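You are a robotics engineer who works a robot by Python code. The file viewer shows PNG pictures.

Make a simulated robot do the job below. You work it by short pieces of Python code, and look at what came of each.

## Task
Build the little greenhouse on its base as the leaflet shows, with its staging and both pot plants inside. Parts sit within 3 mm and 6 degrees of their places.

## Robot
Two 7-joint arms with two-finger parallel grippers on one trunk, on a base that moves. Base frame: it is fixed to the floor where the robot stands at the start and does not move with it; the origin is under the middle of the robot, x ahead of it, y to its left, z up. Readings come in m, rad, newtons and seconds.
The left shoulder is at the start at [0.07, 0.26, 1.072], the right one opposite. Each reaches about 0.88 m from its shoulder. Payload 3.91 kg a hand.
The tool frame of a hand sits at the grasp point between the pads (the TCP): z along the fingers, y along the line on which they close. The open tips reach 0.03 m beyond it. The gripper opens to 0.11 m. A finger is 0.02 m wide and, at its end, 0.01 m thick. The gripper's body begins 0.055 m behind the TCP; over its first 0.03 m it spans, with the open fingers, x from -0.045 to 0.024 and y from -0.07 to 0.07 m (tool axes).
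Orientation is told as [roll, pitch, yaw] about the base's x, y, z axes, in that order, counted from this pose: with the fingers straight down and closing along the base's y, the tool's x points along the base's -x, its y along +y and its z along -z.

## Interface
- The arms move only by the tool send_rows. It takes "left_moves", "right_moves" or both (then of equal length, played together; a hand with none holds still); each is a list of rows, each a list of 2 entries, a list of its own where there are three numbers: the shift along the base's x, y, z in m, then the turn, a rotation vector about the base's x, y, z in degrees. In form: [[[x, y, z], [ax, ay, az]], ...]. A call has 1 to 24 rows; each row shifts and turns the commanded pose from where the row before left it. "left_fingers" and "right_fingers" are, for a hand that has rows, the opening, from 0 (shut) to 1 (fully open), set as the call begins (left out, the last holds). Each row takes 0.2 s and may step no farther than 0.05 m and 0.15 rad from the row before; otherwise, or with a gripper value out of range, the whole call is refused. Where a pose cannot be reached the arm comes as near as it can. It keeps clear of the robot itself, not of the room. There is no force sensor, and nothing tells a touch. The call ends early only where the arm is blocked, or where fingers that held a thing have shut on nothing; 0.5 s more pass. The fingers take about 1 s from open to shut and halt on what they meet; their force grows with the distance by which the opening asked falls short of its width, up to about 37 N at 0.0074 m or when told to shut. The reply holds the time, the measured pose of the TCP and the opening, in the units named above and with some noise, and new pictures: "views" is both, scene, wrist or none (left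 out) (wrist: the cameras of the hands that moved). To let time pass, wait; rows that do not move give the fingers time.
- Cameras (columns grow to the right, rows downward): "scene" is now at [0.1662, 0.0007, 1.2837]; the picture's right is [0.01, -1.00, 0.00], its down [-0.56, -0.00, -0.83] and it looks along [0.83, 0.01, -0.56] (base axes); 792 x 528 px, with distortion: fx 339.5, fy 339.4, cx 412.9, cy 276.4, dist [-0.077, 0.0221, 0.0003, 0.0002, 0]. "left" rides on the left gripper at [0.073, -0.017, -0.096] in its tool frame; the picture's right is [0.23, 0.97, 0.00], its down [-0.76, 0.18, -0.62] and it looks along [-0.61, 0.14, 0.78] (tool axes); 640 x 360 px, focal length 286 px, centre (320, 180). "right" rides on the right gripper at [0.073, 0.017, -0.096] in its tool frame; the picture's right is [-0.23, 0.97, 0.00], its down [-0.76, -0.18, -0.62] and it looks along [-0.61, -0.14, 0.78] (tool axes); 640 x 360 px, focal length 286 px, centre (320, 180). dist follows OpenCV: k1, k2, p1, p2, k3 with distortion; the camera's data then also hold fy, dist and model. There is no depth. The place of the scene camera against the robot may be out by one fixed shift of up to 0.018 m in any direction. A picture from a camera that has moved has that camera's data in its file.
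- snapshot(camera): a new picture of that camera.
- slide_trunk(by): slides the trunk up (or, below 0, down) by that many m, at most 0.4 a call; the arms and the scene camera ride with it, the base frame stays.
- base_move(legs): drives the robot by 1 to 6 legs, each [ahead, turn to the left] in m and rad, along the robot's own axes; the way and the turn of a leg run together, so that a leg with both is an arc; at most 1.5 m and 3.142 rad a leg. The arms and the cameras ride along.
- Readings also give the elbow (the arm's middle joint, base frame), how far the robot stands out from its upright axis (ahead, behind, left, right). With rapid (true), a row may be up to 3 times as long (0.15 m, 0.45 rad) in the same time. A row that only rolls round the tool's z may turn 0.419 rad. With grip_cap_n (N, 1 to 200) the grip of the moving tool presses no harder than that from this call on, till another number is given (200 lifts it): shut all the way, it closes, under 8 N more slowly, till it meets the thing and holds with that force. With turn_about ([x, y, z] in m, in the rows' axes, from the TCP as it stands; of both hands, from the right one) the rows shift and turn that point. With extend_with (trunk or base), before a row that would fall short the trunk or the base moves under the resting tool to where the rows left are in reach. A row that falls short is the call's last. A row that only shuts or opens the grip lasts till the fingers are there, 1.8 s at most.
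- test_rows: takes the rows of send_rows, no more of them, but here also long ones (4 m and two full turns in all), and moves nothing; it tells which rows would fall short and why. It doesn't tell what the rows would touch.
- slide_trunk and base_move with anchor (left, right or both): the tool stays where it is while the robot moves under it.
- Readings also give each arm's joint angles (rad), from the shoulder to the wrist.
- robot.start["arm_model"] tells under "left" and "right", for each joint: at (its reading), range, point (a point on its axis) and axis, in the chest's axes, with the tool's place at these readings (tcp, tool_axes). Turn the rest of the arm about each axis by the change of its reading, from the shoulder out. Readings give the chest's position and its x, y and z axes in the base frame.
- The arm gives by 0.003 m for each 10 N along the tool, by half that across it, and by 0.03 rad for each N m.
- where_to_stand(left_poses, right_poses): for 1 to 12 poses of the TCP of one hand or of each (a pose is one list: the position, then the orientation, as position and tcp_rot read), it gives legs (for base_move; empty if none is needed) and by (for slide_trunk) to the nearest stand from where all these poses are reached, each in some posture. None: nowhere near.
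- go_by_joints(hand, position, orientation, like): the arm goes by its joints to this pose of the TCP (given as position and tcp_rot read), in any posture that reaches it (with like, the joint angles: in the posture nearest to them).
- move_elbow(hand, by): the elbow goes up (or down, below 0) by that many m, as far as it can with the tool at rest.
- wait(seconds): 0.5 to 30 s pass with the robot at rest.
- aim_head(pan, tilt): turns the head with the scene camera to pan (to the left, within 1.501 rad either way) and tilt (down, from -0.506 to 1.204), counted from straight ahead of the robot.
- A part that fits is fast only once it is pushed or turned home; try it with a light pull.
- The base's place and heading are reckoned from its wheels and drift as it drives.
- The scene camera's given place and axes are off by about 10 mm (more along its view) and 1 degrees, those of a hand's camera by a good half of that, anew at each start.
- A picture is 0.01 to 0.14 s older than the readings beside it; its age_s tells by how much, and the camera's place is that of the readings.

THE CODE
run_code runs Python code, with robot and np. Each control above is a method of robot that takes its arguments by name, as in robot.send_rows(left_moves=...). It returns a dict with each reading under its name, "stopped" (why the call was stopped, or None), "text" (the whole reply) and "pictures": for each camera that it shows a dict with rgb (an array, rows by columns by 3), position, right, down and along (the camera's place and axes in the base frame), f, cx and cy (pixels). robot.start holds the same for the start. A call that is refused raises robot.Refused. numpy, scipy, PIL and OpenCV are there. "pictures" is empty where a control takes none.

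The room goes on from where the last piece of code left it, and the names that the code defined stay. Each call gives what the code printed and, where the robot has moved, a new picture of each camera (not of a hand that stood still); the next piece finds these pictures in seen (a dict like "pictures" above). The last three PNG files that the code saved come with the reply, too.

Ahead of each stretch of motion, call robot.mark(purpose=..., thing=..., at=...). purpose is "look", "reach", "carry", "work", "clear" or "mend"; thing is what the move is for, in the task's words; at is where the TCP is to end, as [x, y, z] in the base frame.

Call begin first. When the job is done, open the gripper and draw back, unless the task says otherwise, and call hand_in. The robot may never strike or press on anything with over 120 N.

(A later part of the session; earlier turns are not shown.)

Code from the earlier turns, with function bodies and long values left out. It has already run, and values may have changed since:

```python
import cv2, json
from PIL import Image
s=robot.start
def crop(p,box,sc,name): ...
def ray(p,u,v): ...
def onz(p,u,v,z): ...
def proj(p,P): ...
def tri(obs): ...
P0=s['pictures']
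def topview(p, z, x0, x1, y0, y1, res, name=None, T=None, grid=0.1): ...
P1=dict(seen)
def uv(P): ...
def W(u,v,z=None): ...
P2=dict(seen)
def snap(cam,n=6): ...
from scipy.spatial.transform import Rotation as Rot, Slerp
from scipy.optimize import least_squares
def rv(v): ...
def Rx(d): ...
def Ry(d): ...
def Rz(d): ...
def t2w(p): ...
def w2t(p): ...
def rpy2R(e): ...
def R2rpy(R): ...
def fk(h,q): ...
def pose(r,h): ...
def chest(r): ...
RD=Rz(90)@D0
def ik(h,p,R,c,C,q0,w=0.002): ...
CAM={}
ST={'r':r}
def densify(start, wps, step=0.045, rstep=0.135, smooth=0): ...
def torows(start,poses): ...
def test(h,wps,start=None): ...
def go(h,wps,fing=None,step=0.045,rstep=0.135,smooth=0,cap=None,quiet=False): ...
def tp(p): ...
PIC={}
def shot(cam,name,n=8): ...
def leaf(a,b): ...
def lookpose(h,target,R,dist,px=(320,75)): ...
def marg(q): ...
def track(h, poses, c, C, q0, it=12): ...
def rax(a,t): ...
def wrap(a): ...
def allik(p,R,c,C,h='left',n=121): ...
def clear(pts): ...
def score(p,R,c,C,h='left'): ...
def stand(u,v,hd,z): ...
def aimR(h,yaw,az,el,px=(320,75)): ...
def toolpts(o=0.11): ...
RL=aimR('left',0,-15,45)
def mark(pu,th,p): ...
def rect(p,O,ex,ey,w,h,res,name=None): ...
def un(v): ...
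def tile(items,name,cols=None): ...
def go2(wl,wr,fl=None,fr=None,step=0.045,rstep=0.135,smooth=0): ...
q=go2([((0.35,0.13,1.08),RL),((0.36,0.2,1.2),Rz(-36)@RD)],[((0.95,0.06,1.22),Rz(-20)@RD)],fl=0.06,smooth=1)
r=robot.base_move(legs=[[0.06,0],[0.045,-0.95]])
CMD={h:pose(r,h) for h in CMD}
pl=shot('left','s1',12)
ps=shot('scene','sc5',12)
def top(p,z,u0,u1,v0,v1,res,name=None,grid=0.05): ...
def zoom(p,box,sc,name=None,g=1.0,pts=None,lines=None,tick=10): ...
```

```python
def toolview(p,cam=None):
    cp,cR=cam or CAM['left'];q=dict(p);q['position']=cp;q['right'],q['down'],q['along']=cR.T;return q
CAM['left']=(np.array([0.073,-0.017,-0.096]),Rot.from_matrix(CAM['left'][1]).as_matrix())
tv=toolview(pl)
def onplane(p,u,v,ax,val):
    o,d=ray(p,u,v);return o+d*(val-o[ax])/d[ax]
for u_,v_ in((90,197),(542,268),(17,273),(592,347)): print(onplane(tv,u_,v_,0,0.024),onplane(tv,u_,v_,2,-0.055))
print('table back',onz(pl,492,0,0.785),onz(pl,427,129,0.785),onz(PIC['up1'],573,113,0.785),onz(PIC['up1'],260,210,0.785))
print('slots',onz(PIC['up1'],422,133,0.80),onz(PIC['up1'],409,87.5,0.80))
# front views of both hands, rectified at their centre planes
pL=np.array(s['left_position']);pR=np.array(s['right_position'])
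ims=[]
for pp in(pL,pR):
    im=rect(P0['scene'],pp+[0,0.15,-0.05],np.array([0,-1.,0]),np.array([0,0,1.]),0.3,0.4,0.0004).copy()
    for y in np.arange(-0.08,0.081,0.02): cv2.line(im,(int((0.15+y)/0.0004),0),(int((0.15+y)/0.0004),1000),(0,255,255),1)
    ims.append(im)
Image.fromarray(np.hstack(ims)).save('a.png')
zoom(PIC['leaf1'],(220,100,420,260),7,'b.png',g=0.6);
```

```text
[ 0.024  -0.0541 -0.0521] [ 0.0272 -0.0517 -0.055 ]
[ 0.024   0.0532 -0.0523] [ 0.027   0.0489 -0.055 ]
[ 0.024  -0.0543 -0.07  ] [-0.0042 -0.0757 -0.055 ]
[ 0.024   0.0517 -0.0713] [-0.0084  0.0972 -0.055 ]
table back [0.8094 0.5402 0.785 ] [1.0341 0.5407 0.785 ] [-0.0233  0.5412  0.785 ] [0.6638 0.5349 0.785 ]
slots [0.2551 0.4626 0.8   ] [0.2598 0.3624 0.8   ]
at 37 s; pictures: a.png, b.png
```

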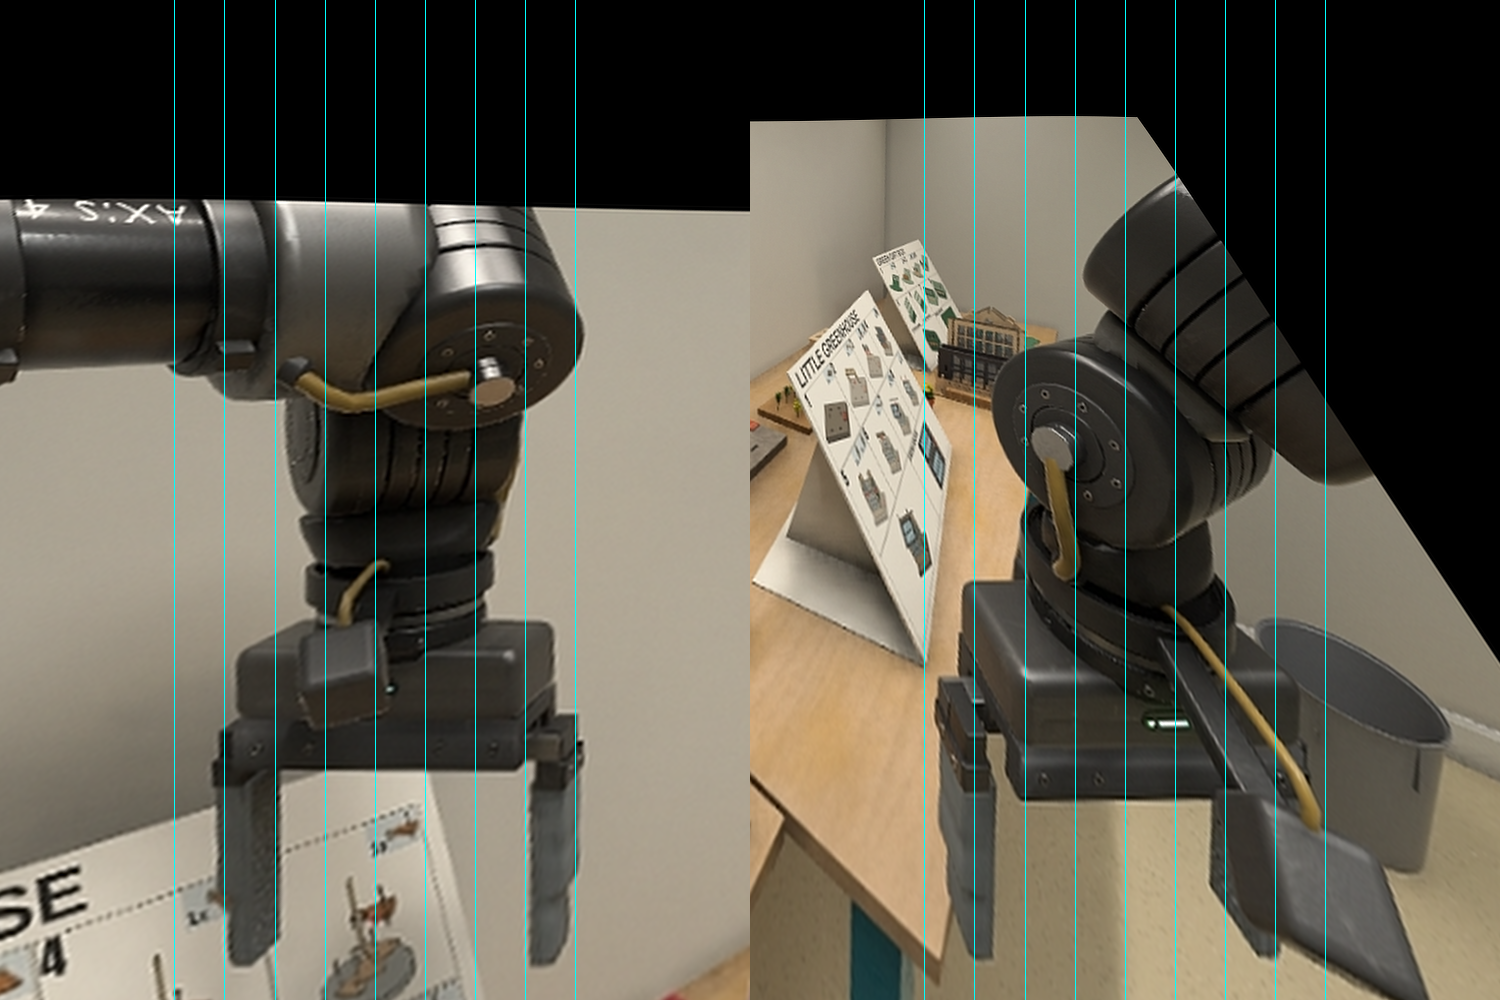

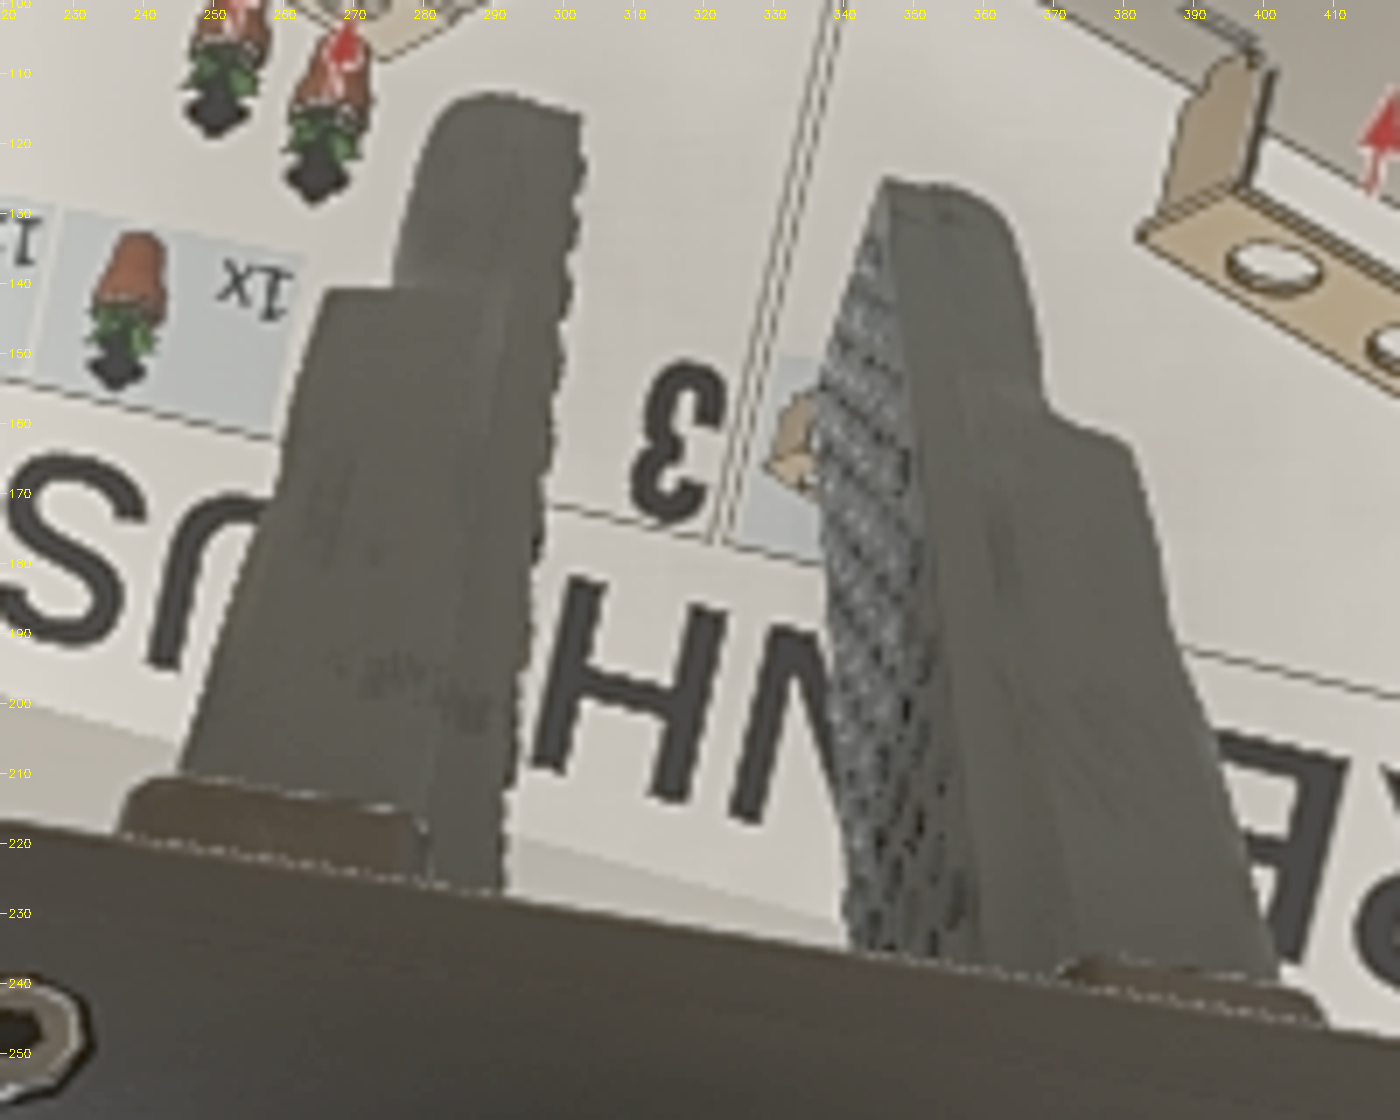

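```python
LOG=[]
_go=go
def go(h,*a,**k):
    q=_go(h,*a,**k);LOG.append((h,CMD[h],pose(q,h),{k:v for k,v in q.items() if k!='pictures'}));return q
RS=Rx(6)@Rz(-90)@RD
test('left',[((0.81,0.43,1.10),RS),((0.835,0.465,0.95),RS),((0.835,0.478,0.845),RS)])
mark('reach','staging',(0.835,0.478,0.845))
go('left',[((0.83,0.40,1.17),RS),((0.815,0.445,1.06),RS)],smooth=1);shot('left','s2');
```

```text
every row is in reach
left at [0.8153 0.4467 1.0585] err mm [ 0.3  1.7 -1.5] deg [0.13 0.   0.13] open 0.0603 q [2.023, 0.712, -2.272, 1.693, -1.169, 0.187, 1.826] chest z 1.2916
at 40 s; pictures: scene, left
```

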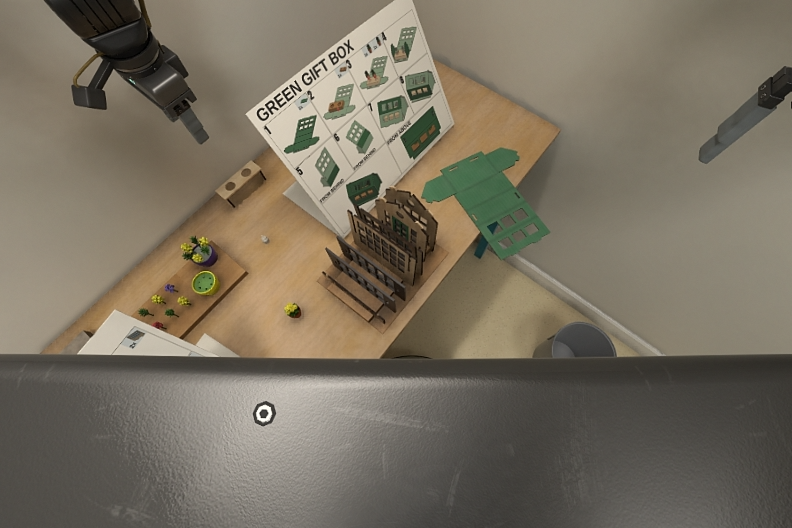

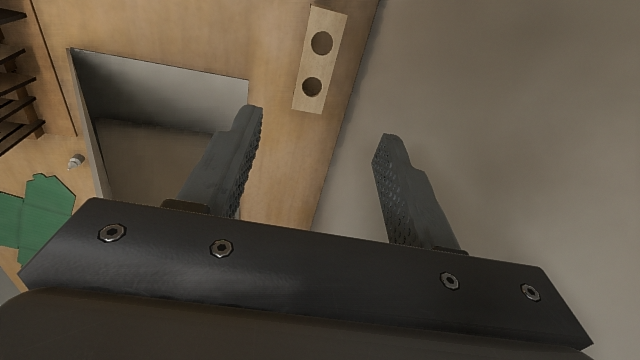

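```python
def V(name):
    p=dict(PIC[name]);tpos,tR=p.get('fit',p['cmd']);cp,cR=CAM[p['cam']]
    p['position']=tpos+tR@cp;p['right'],p['down'],p['along']=(tR@cR).T;return p
zoom(V('s2'),(270,0,400,130),8,'a.png',g=0.8)
top(V('s2'),0.835,0.74,0.94,0.42,0.56,0.0002,'b.png',0.01);
```

```text
at 40 s; pictures: a.png, b.png
```

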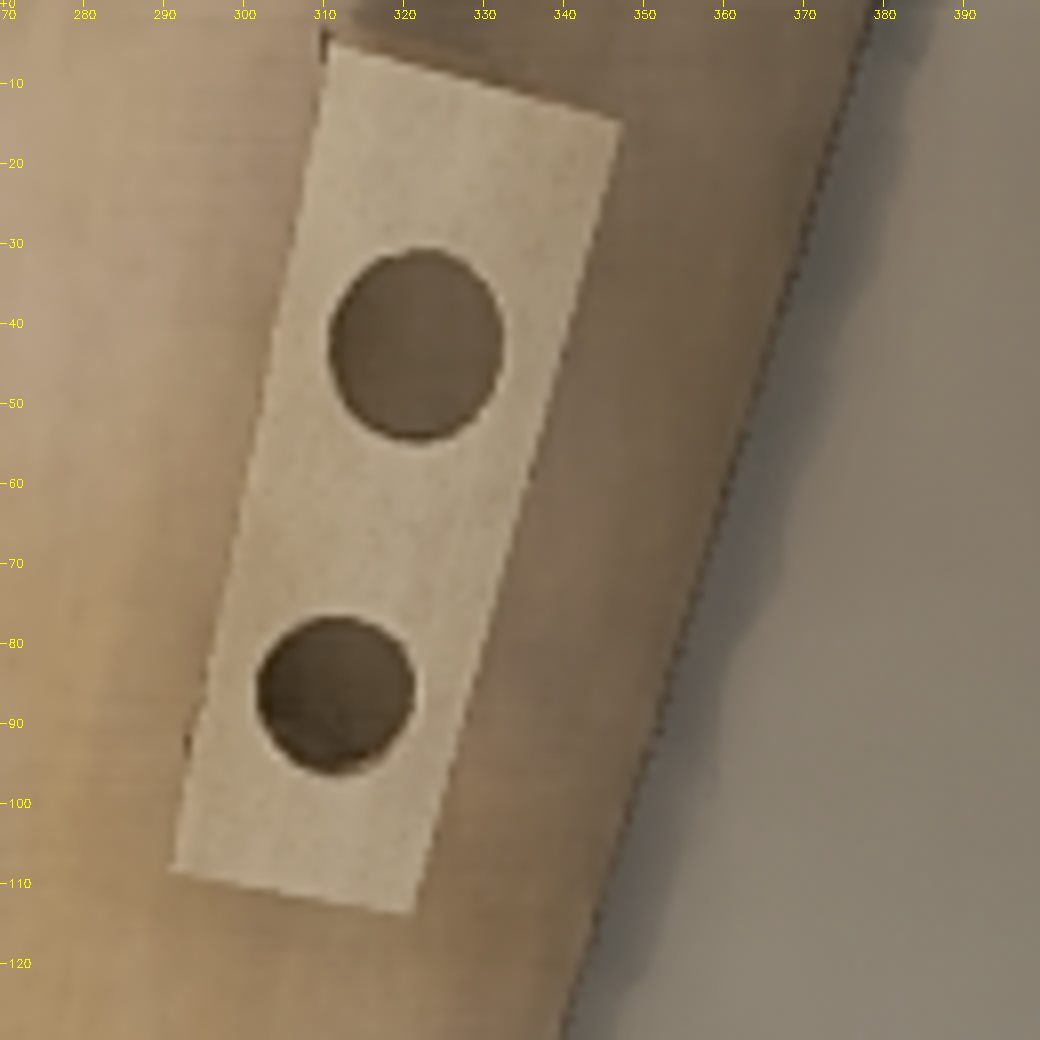

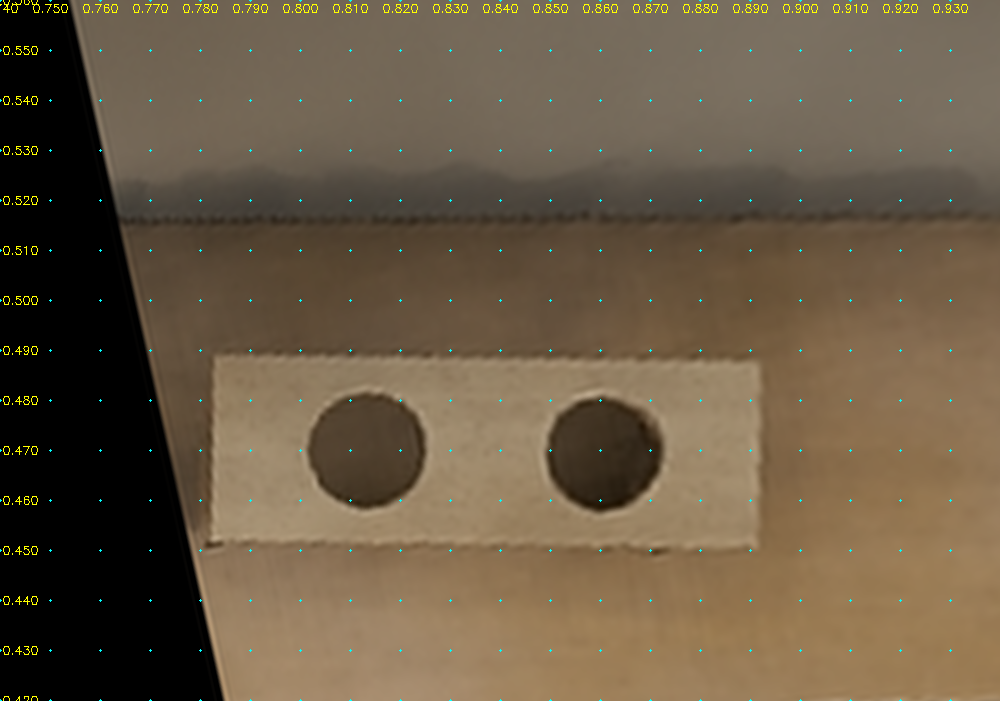

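```python
def ztile(items,name,cols=None,g=0.7,tick=5):
    ims=[zoom(it[0],it[1],it[2],g=g,tick=tick,**(it[3] if len(it)>3 else {})) for it in items]
    cols=cols or len(ims);w=max(i.shape[1] for i in ims);h=max(i.shape[0] for i in ims)
    o=Image.new('RGB',(w*cols,h*int(np.ceil(len(ims)/cols))))
    for k,i in enumerate(ims): o.paste(Image.fromarray(i),((k%cols)*w,(k//cols)*h))
    o.save(name)
def bx(u,v,r): return (int(u-r),int(v-r),int(u+r),int(v+r))
its=[]
for nm,o in(('leaf1',0.02),('s2',0.0603),('p3left',0.1098)):
    tv=toolview(PIC[nm])
    for sy in(-1,1):
        P=np.array([[0.01,sy*o/2,0.03],[-0.01,sy*o/2,0.03]]);u_=proj(tv,P);print(u_)
        its.append((tv,bx(*u_.mean(0),22),11,dict(pts=P)))
ztile([its[i] for i in(0,2,4,1,3,5)],'a.png',3)
```

```text
[[304.4621 119.7118]
 [297.0467 153.6903]]
[[344.3944 128.1635]
 [333.9504 160.8439]]
[[262.5406 110.8391]
 [258.4334 146.2054]]
[[383.0368 136.3422]
 [369.7762 167.7885]]
[[208.5664  99.4155]
 [208.9113 136.6058]]
[[428.4537 145.9547]
 [412.0273 175.9786]]
at 40 s; pictures: a.png
```

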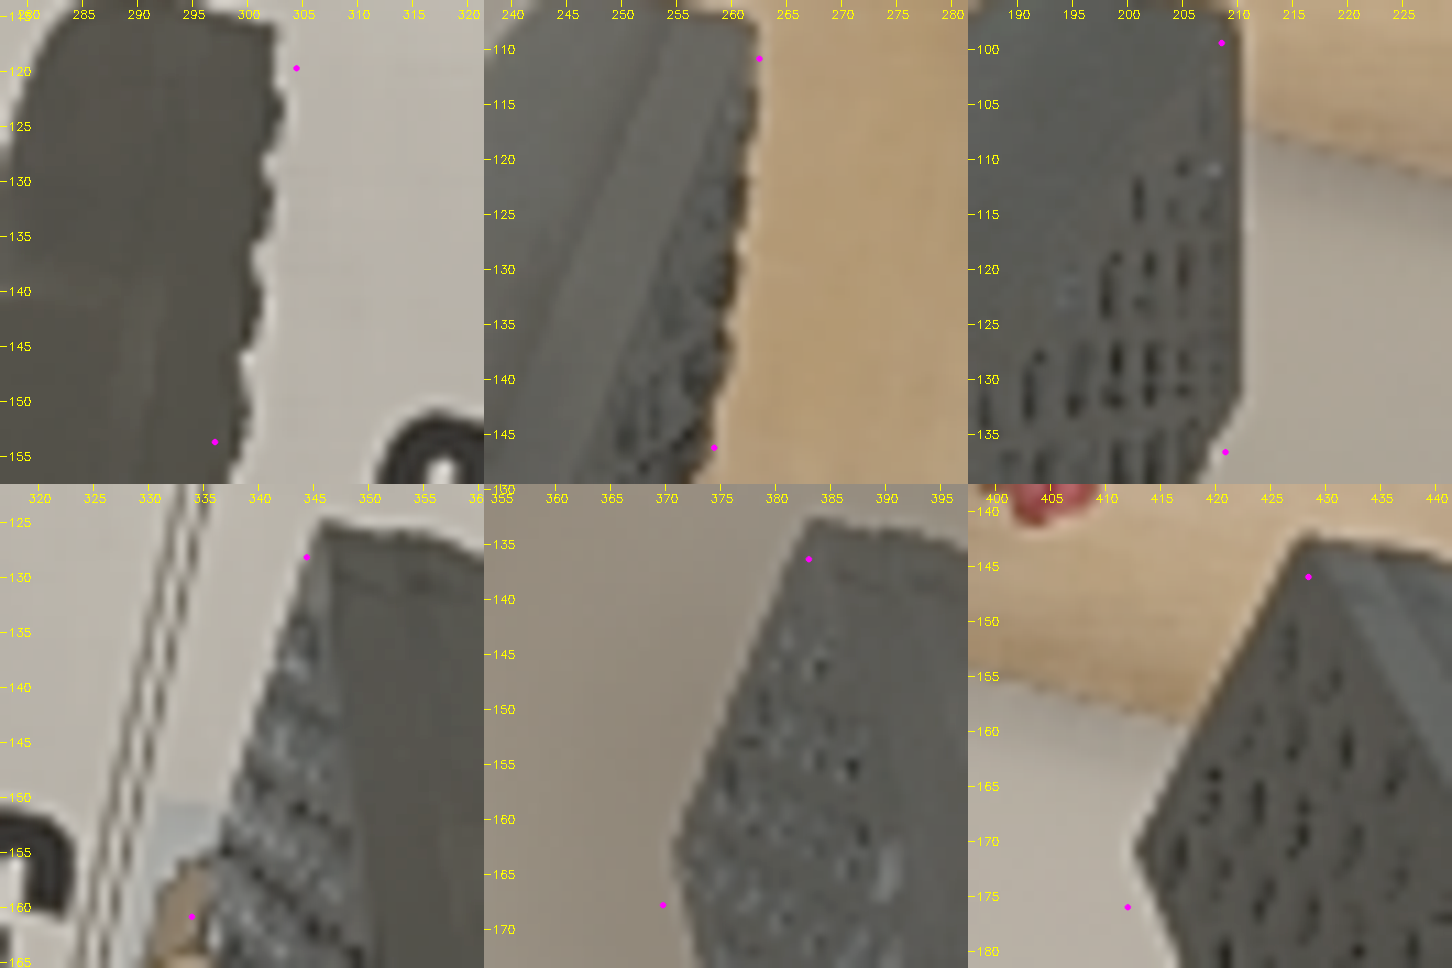

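```python
FING=[(0.02,-1,1,302.2,115.6),(0.02,1,1,345.8,124.7),(0.02,1,-1,336.3,155),(0.0603,-1,1,262.3,107.8),(0.0603,-1,-1,259.8,141),(0.0603,1,1,383,132.7),(0.0603,1,-1,370.5,162.5),(0.1098,-1,1,210.2,97),(0.1098,-1,-1,210.4,131.8),(0.1098,1,1,427.8,142),(0.1098,1,-1,412.6,170.8)]
RS=Rz(-0.7)@Rx(6)@Rz(-90)@RD
go('left',[((0.828,0.46,0.90),RS)],fing=0.056,step=0.035);shot('left','s3',12);shot('scene','sc6')
zoom(V('s3'),(200,0,450,200),5.5,'a.png',g=0.7);
```

```text
left at [0.827  0.4615 0.899 ] err mm [-1.   1.5 -1. ] deg [-0.1   0.17  0.2 ] open 0.0562 q [1.607, 0.668, -2.171, 1.429, -1.018, 0.003, 1.682] chest z 1.2919
at 41 s; pictures: scene, left, a.png
```

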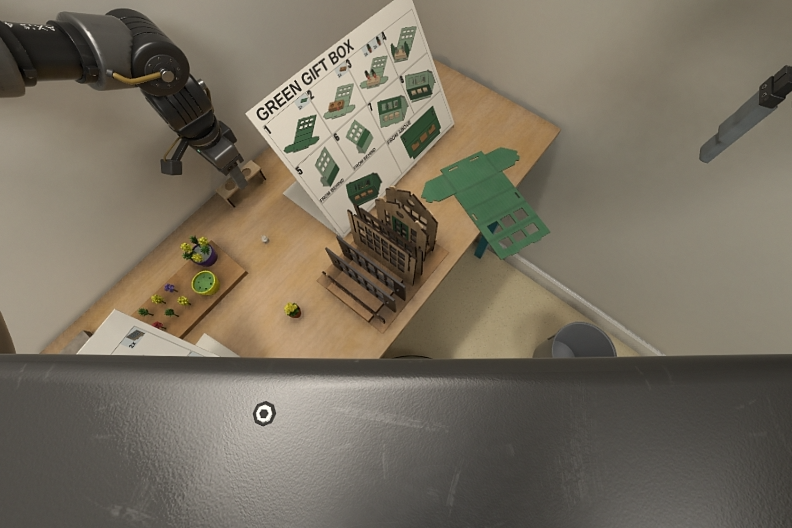

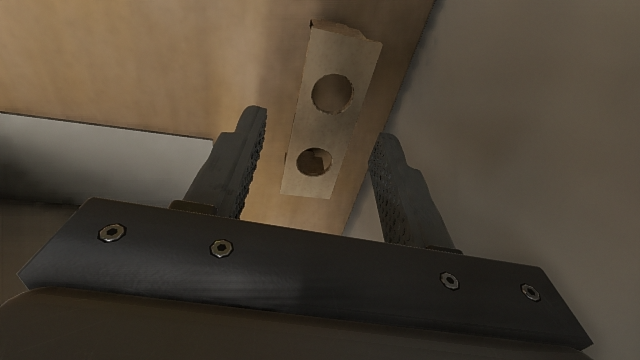

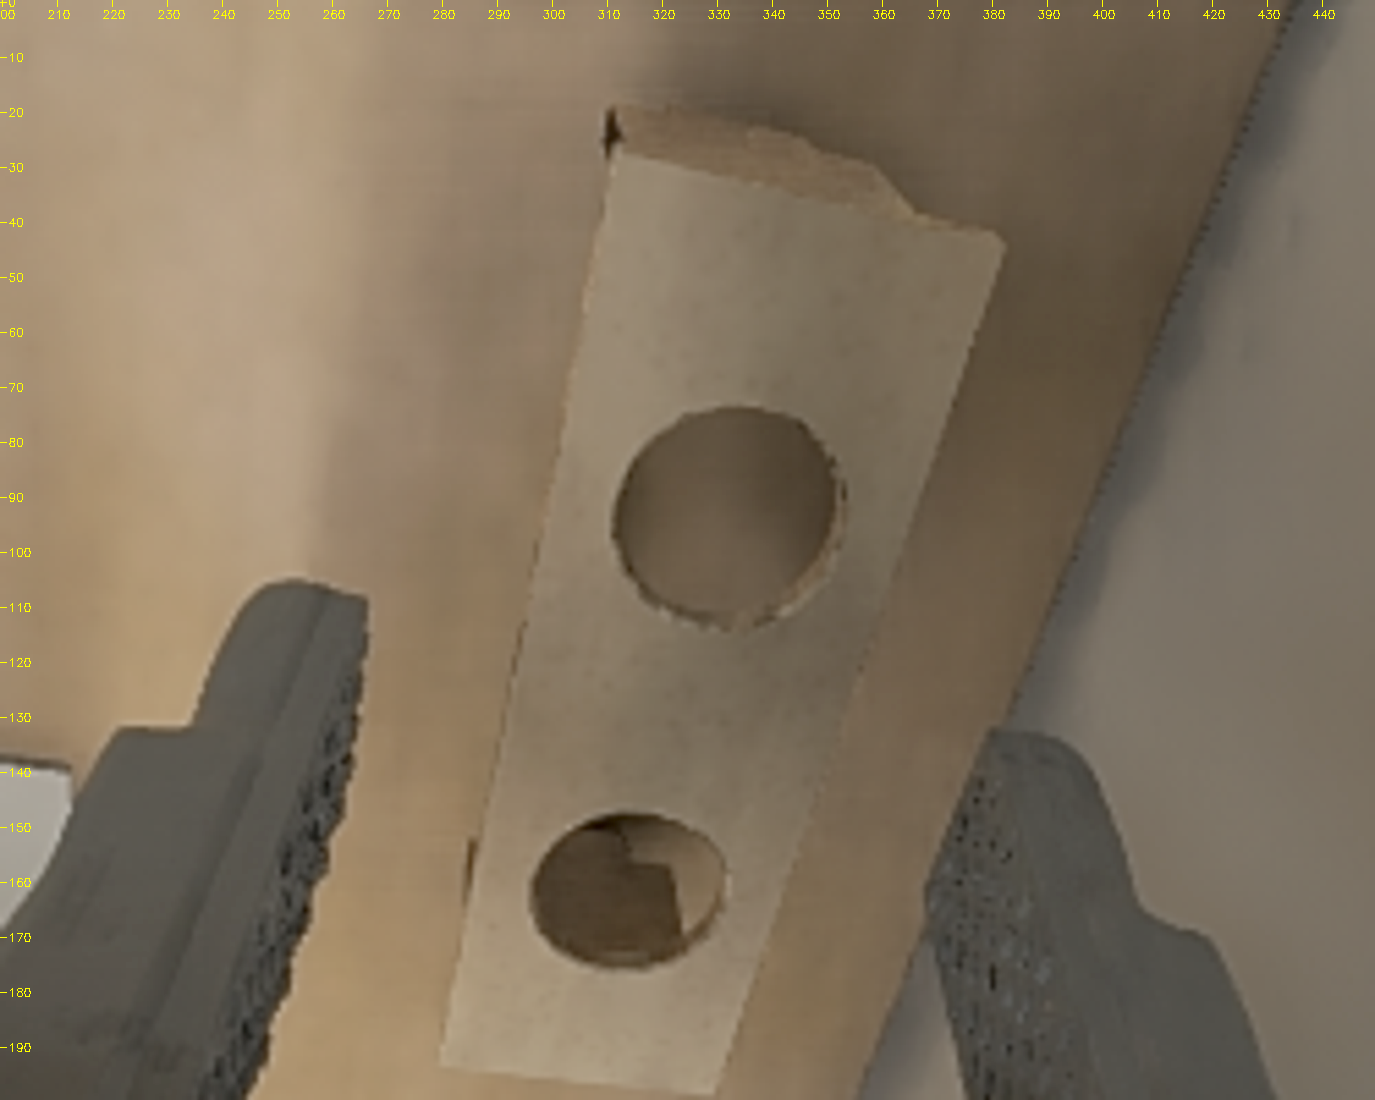

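```python
CAM0=(np.array([0.073,-0.017,-0.096]),CAM['left'][1].copy())
OB={}
def ob(pic,**k):
    for n,uv_ in k.items(): OB.setdefault(n,{})[pic]=uv_
ob('s1',sh2=(451,31),spp=(452,55.5),spm=(430,50),foot=(390.5,30.5))
ob('s2',sh1=(321.5,43),sh2=(311.5,86.7),smm=(310.8,4.5),smp=(347.5,14.6),spm=(290.7,108.3),spp=(321,113.8))
ob('s3',sh1=(331.8,94.3),sh2=(314,162),smm=(311.2,26.8),smp=(382.4,44),spm=(279.5,193),spp=(329.3,198.5),foot=(212.7,138.5))
def pj(cp,cR,X):
    Y=(np.atleast_2d(X)-cp)@cR;return np.array([320,180])+286.1*Y[:,:2]/Y[:,2:]
def BA(sp=0.0004,sr=0.0015,show=True):
    names=[n for n in OB if len(OB[n])>1];pics=sorted({k for n in names for k in OB[n]})
    X0=np.array([tri([(V(k),*OB[n][k]) for k in OB[n]])[0] for n in names])
    idx={k:[(i,OB[n][k]) for i,n in enumerate(names) if k in OB[n]] for k in pics}
    idx={k:(np.array([a for a,b in v]),np.array([b for a,b in v])) for k,v in idx.items()}
    F=np.array(FING)
    def unpack(x): return CAM0[0]+x[:3],rv(x[3:6])@CAM0[1],x[6:9],x[9:9+6*len(pics)].reshape(-1,6),X0+x[9+6*len(pics):].reshape(-1,3)
    def f(x):
        cp,cR,fg,d,X=unpack(x);out=[x[:3]/0.004,x[3:6]/0.01,fg/[0.002,0.002,0.0007],d[:,:3].ravel()/sp,d[:,3:].ravel()/sr]
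        out.append((pj(cp,cR,np.c_[F[:,2]*(0.009+fg[0]),F[:,1]*(F[:,0]/2+fg[1]),np.full(len(F),0.03+fg[2])])-F[:,3:]).ravel()/0.7)
        for j,k in enumerate(pics):
            t_,R_=PIC[k]['cmd'];R_=rv(d[j,3:])@R_;t_=t_+d[j,:3]
            out.append((pj(t_+R_@cp,R_@cR,X[idx[k][0]])-idx[k][1]).ravel()/0.4)
        return np.concatenate(out)
    so=least_squares(f,np.zeros(9+6*len(pics)+3*len(names)),x_scale=0.001,loss='soft_l1',f_scale=2)
    cp,cR,fg,d,X=unpack(so.x);CAM['left']=(cp,cR)
    sd=np.sqrt(np.diag(np.linalg.inv(so.jac.T@so.jac)))
    for j,k in enumerate(pics):
        t_,R_=PIC[k]['cmd'];PIC[k]['fit']=(t_+d[j,:3],rv(d[j,3:])@R_)
        if show: print(k,(d[j,:3]*1000).round(2),np.degrees(d[j,3:]).round(2),'maxres',np.abs(proj(V(k),X[idx[k][0]])-idx[k][1]).max().round(2))
    print('cam',(so.x[:3]*1000).round(2),'+-',(sd[:3]*1000).round(2),np.degrees(so.x[3:6]).round(2),'+-',np.degrees(sd[3:6]).round(2),'fing',fg*1000)
    return dict(zip(names,X))
PT=BA()
for n in PT: print(n,PT[n])
print('edge',onz(V('s3'),434,0,PT['foot'][2]),onz(V('s3'),356,198,PT['foot'][2]),onz(V('s2'),377.5,0,PT['foot'][2]))
```

```text
s1 [-0.05 -0.3  -0.14] [-0.12  0.01  0.01] maxres 0.32
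s2 [0.11 0.68 0.04] [ 0.1  -0.02  0.01] maxres 0.28
s3 [-0.05 -0.25  0.09] [-0.01 -0.    0.01] maxres 0.1
cam [ 1.05  0.9  -4.22] +- [0.67 0.55 1.13] [ 0.28 -0.36  0.37] +- [0.16 0.21 0.17] fing [0.5936 0.9317 0.2136]
sh2 [0.8576 0.4669 0.8515]
spp [0.8875 0.4842 0.8518]
spm [0.887  0.4486 0.8513]
foot [0.8823 0.3959 0.8011]
sh1 [0.8116 0.4675 0.8519]
smm [0.7806 0.4498 0.8572]
smp [0.7823 0.4859 0.8524]
edge [0.7626 0.5271 0.8011] [0.93   0.5273 0.8011] [0.7688 0.5257 0.8011]
at 41 s; pictures: none, as the robot has not moved
```

```python
G=np.array([0.827,0.466,0.862])
mark('reach','staging',G)
go('left',[(G,RS)],step=0.02);shot('left','s4',12)
go('left',[(G,RS)],fing=0.0,cap=25);shot('left','s5',12)
ztile([(V('s4'),(230,0,450,230),3.5),(V('s5'),(230,0,450,230),3.5)],'a.png',tick=20)
```

```text
left at [0.8255 0.4667 0.8599] err mm [-1.5  0.7 -2.1] deg [-0.15  0.17  0.2 ] open 0.0562 q [1.508, 0.649, -2.138, 1.33, -0.977, -0.016, 1.623] chest z 1.2918
left at [0.8255 0.4669 0.8595] err mm [-1.5  0.9 -2.5] deg [ 0.3  -0.23  0.26] open 0.0358 q [1.506, 0.653, -2.136, 1.337, -0.972, -0.028, 1.625] chest z 1.2918
at 44 s; pictures: scene, left, a.png
```

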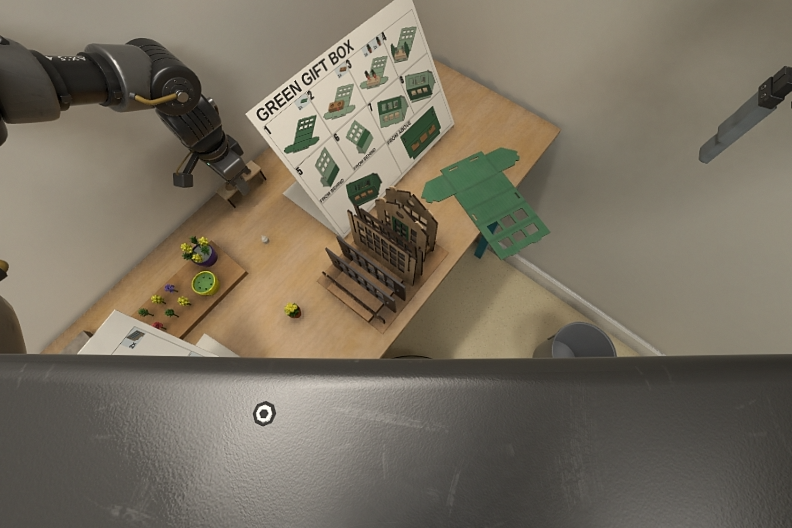

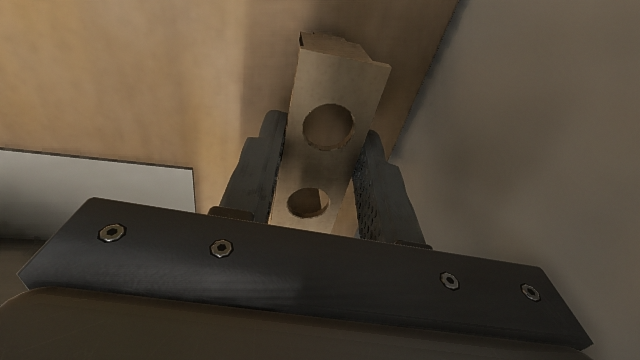

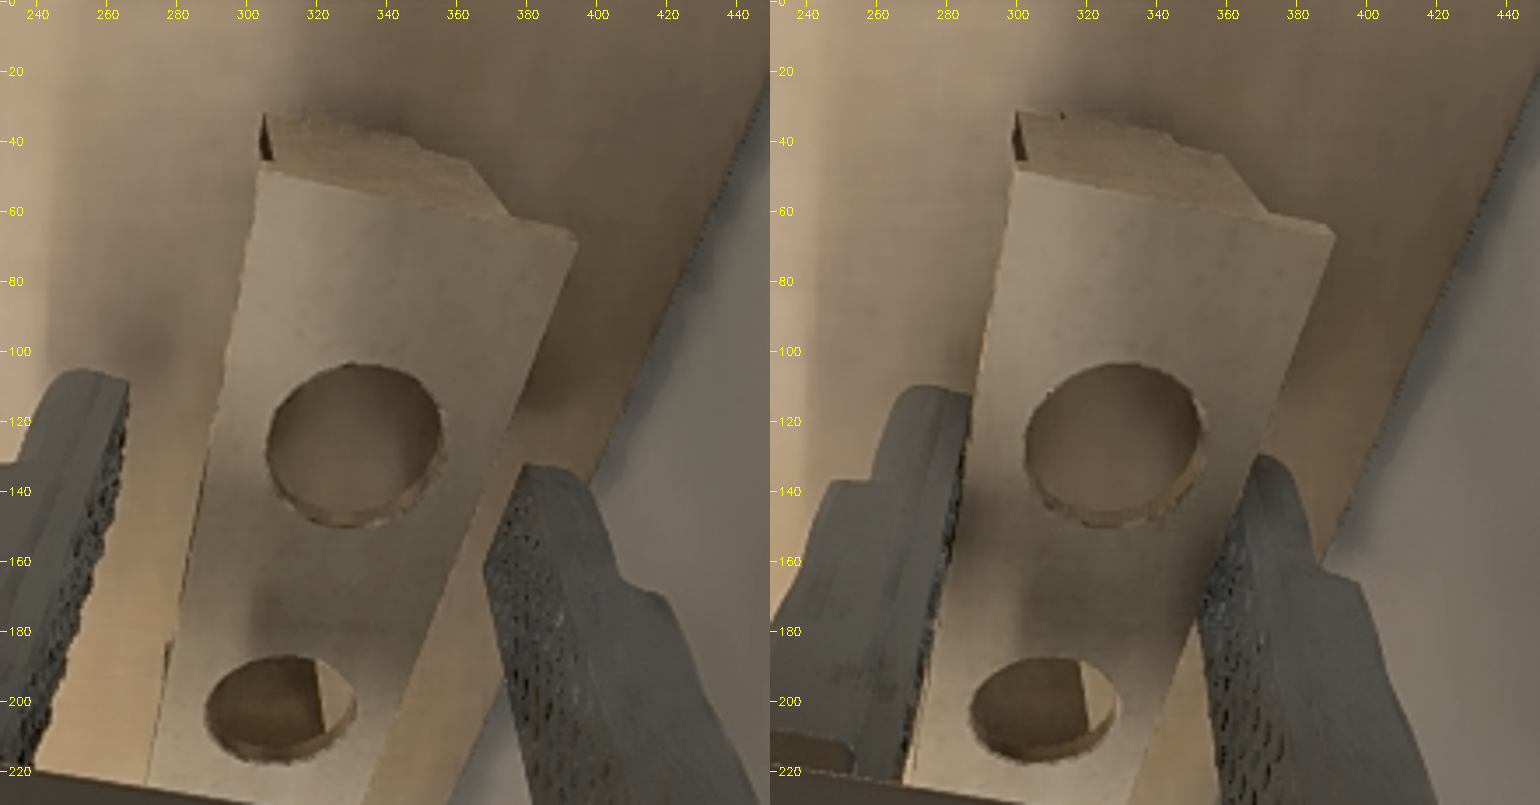

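```python
wp=[((0.827,0.455,0.93),RS),((0.78,0.43,1.02),RS),((0.6,0.42,1.04),RS),((0.42,0.41,1.03),RS),((0.25,0.385,0.99),RS)]
test('left',wp+[((0.28,0.425,0.87),RS)])
c,C=chest(ST['r']);Q,w=track('left',densify(CMD['left'],wp+[((0.28,0.425,0.87),RS)]),c,C,ST['r']['left_joint angles'])
def armpts(Q): return np.array([c+fk('left',q)[2][[1,3,4,5]]@C.T for q in Q])
print(w,clear(armpts(Q)).round(3),Q[-1])
mark('carry','staging',(0.28,0.425,0.875))
go('left',wp,smooth=1);shot('left','b1',12);print(w2t(ST['r']['left_elbow']))
zoom(V('b1'),(200,0,520,230),5,'a.png',g=0.7);
```

```text
left hand would fall short: row 4, 5, 6 (row 4: joint 3, 5 at its end (1 is at the shoulder); short by 0.144 m and 0.0 rad; another posture of the arm reaches the last pose; with extend_with the robot looks for a place from which the rows are in reach)
0.08276093947852305 [0.06  0.086 0.11  0.113 0.109 0.111 0.118 0.13  0.133 0.134 0.136 0.14
 0.146 0.152 0.148 0.141 0.129 0.126 0.125] [ 1.2376  1.9449 -2.1202  1.7586 -0.621  -0.0876  0.6592]
left at [0.5622 0.4192 1.0367] err mm [312.2  34.2  46.7] deg [0.02 0.11 0.14] open 0.0358 q [2.471, 1.445, -2.534, 2.232, -1.466, -0.07, 1.639] chest z 1.2921
[0.3337 0.3856 1.3232]
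at 46 s; pictures: scene, left, a.png
```

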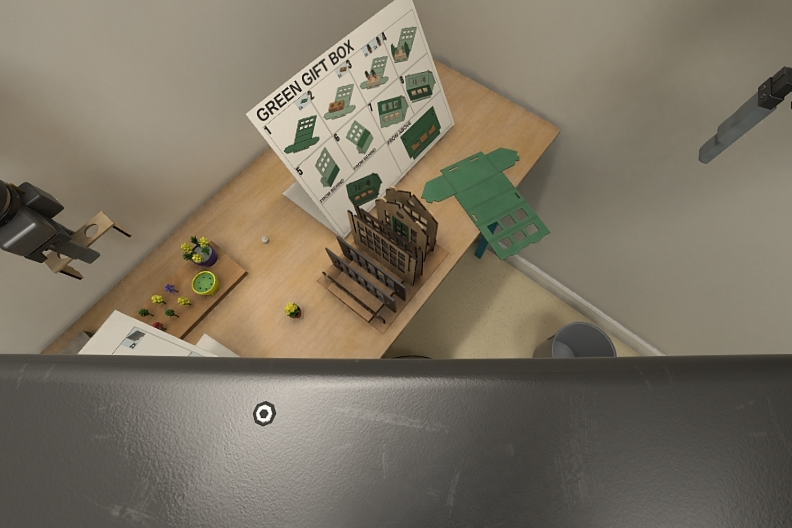

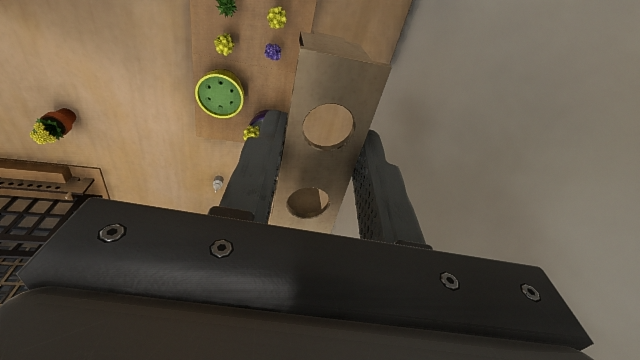

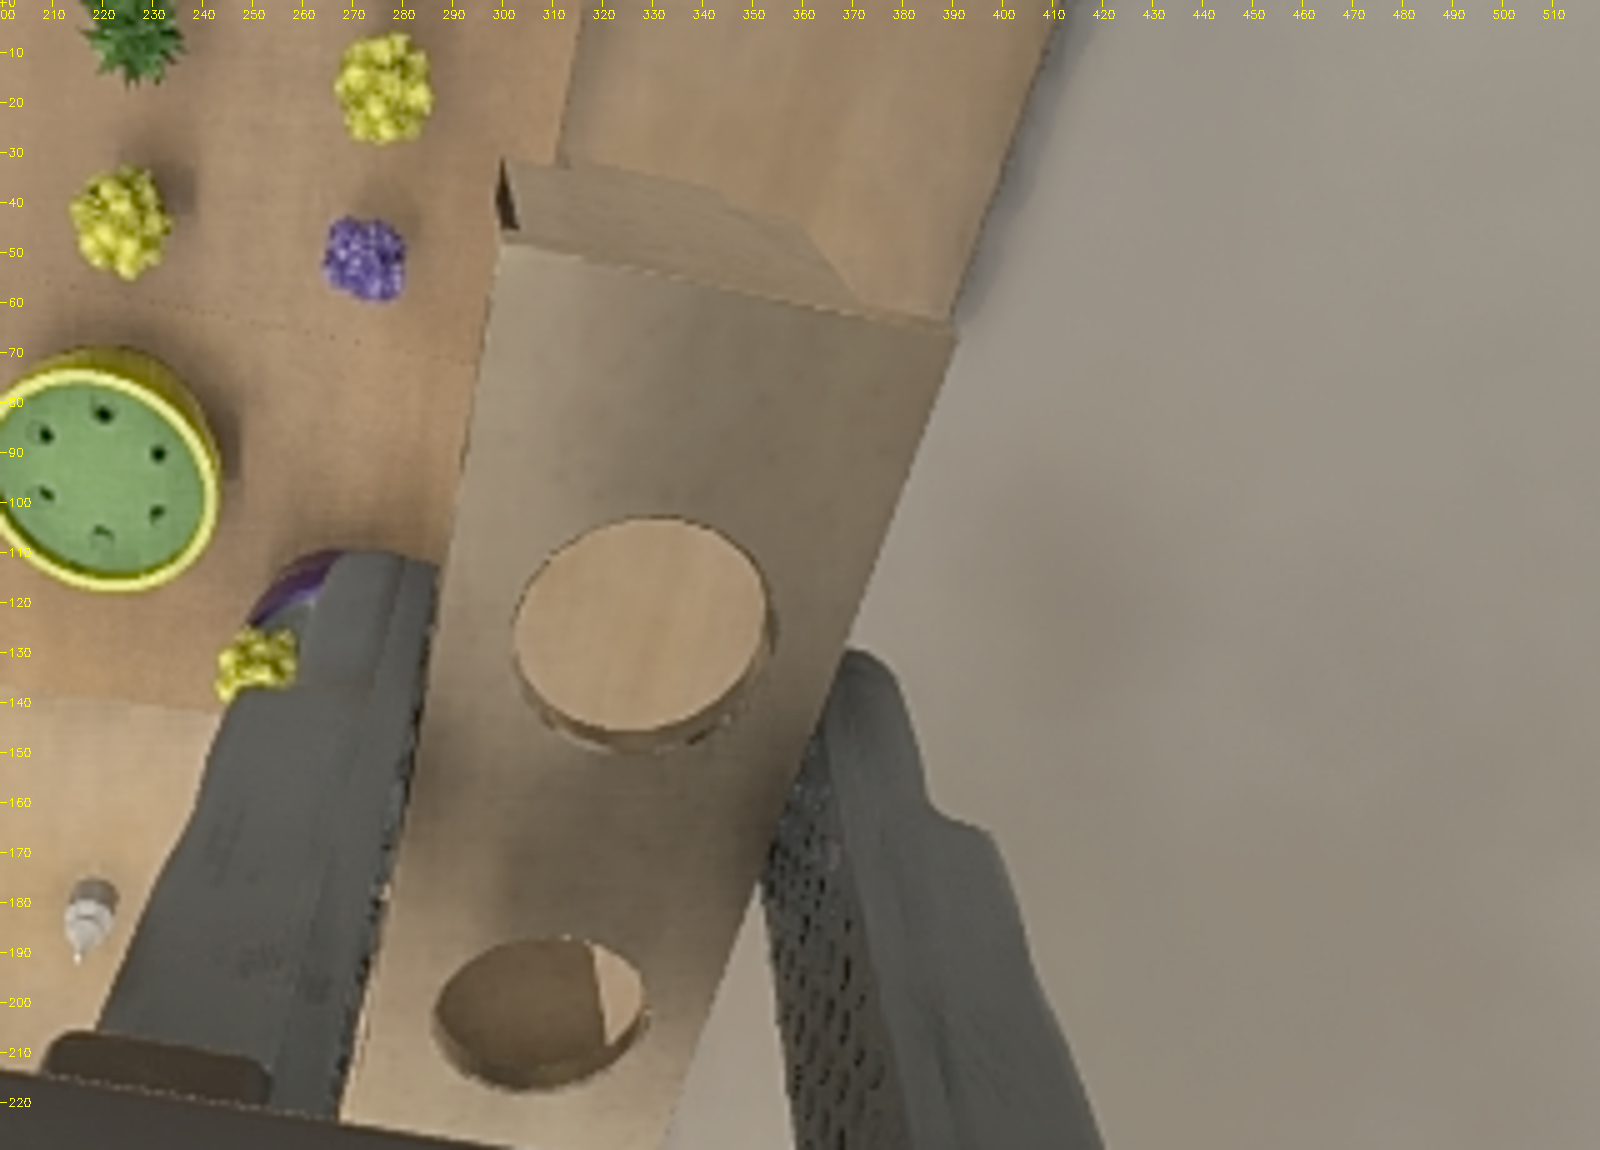

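```python
print(ST['r']['text'])
def plotsets(poses,stands,name):
    im=np.full((300*len(stands),1400,3),255,'u1')
    for si,st in enumerate(stands):
        c_,C_=st
        for i,(p,R) in enumerate(poses):
            Q,pts=allik(p,R,c_,C_,n=161)
            if not len(Q): continue
            cl=clear(pts)
            for q,pt,cc in zip(Q,pts,cl):
                a=un(pt[3]-pt[0]);e=pt[1]-pt[0];e-=a*(e@a);l=un(np.cross([0,0,1],a));sw=np.degrees(np.arctan2(e@np.cross(a,l),e@l))
                x=int(60+i*1300/len(poses))+(8 if q[1]>np.pi/2 else 0);y=int(si*300+150-sw*0.8)
                col=(255,0,0) if cc<0.02 else ((0,0,255) if q[1]>np.pi/2 else (0,160,0))
                cv2.circle(im,(x,y),3 if marg(q)>0.2 else 1,col,-1)
        for sw in(-90,-45,0,45,90): y=int(si*300+150-sw*0.8);cv2.line(im,(40,y),(1400,y),(200,200,200),1);cv2.putText(im,str(sw),(2,y),0,0.4,(0,0,0))
        cv2.putText(im,str(c_),(100,si*300+20),0,0.5,(0,0,0))
    Image.fromarray(im).save(name)
RV=Rz(-90)@RD
poses=densify(((0.92,0.1,0.92),Rz(-180)@RD),[((0.92,0.1,1.10),Rz(-180)@RD),((0.75,0.3,1.10),RV),((0.6,0.41,1.08),RV),((0.29,0.42,1.08),RV),((0.29,0.42,0.87),RV)],rstep=0.3)
print([(i,p.round(2)) for i,(p,R) in enumerate(poses)])
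plotsets(poses,[(np.array([c[0],c[1],z]),C) for z in(1.29,1.36,1.425)],'a.png')
```

```text
t: 46.2
left_position: [1.1681, -0.1513, 1.0367]
left_tcp_rot: [0.105, 0.002, -0.673]
left_opening: 0.0358
left_joint angles: [2.471, 1.445, -2.534, 2.232, -1.466, -0.07, 1.639]
left_elbow: [0.9674, -0.0371, 1.3232]
left hand out of reach, approached as far as the arm can: row 9 (row 9: joint 3, 5 at its end (1 is at the shoulder); short by 0.008 m and 0.0 rad)
right_position: [1.1743, -1.0363, 1.218]
right_tcp_rot: [0.004, 0.0, -0.397]
right_opening: 0.11
right_joint angles: [2.618, 1.0, -2.122, 2.417, -1.429, 0.616, -3.009]
right_elbow: [1.026, -1.2327, 1.4786]
left joints allow a turn about the tool's z of: [4.538, -1.222]
trunk travel left (down, up): [-0.802, 0.138]
robot x, y, heading: [0.8319, -0.674, 0.002]
stands out: [0.393, 0.284, 0.708, 0.639]
chest position: [0.8323, -0.6708, 1.2921]
chest axes: [[1.0, -0.0017, -0.0004], [0.0017, 1.0, -0.0001], [0.0004, 0.0001, 1.0]]
head pan, tilt: [0.002, 1.201]
[(0, array([0.92, 0.1 , 0.96])), (1, array([0.92, 0.1 , 1.01])), (2, array([0.92, 0.1 , 1.05])), (3, array([0.92, 0.1 , 1.1 ])), (4, array([0.89, 0.13, 1.1 ])), (5, array([0.86, 0.17, 1.1 ])), (6, array([0.84, 0.2 , 1.1 ])), (7, array([0.81, 0.23, 1.1 ])), (8, array([0.78, 0.27, 1.1 ])), (9, array([0.75, 0.3 , 1.1 ])), (10, array([0.71, 0.33, 1.1 ])), (11, array([0.68, 0.35, 1.09])), (12, array([0.64, 0.38, 1.09])), (13, array([0.61, 0.4 , 1.08])), (14, array([0.57, 0.41, 1.08])), (15, array([0.52, 0.41, 1.08])), (16, array([0.48, 0.41, 1.08])), (17, array([0.43, 0.42, 1.08])), (18, array([0.39, 0.42, 1.08])), (19, array([0.35, 0.42, 1.08])), (20, array([0.3 , 0.42, 1.08])), (21, array([0.29, 0.42, 1.05])), (22, array([0.29, 0.42, 1.  ])), (23, array([0.29, 0.42, 0.96])), (24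, array([0.29, 0.42, 0.91])), (25, array([0.29, 0.42, 0.87]))]
at 46 s; pictures: a.png
```

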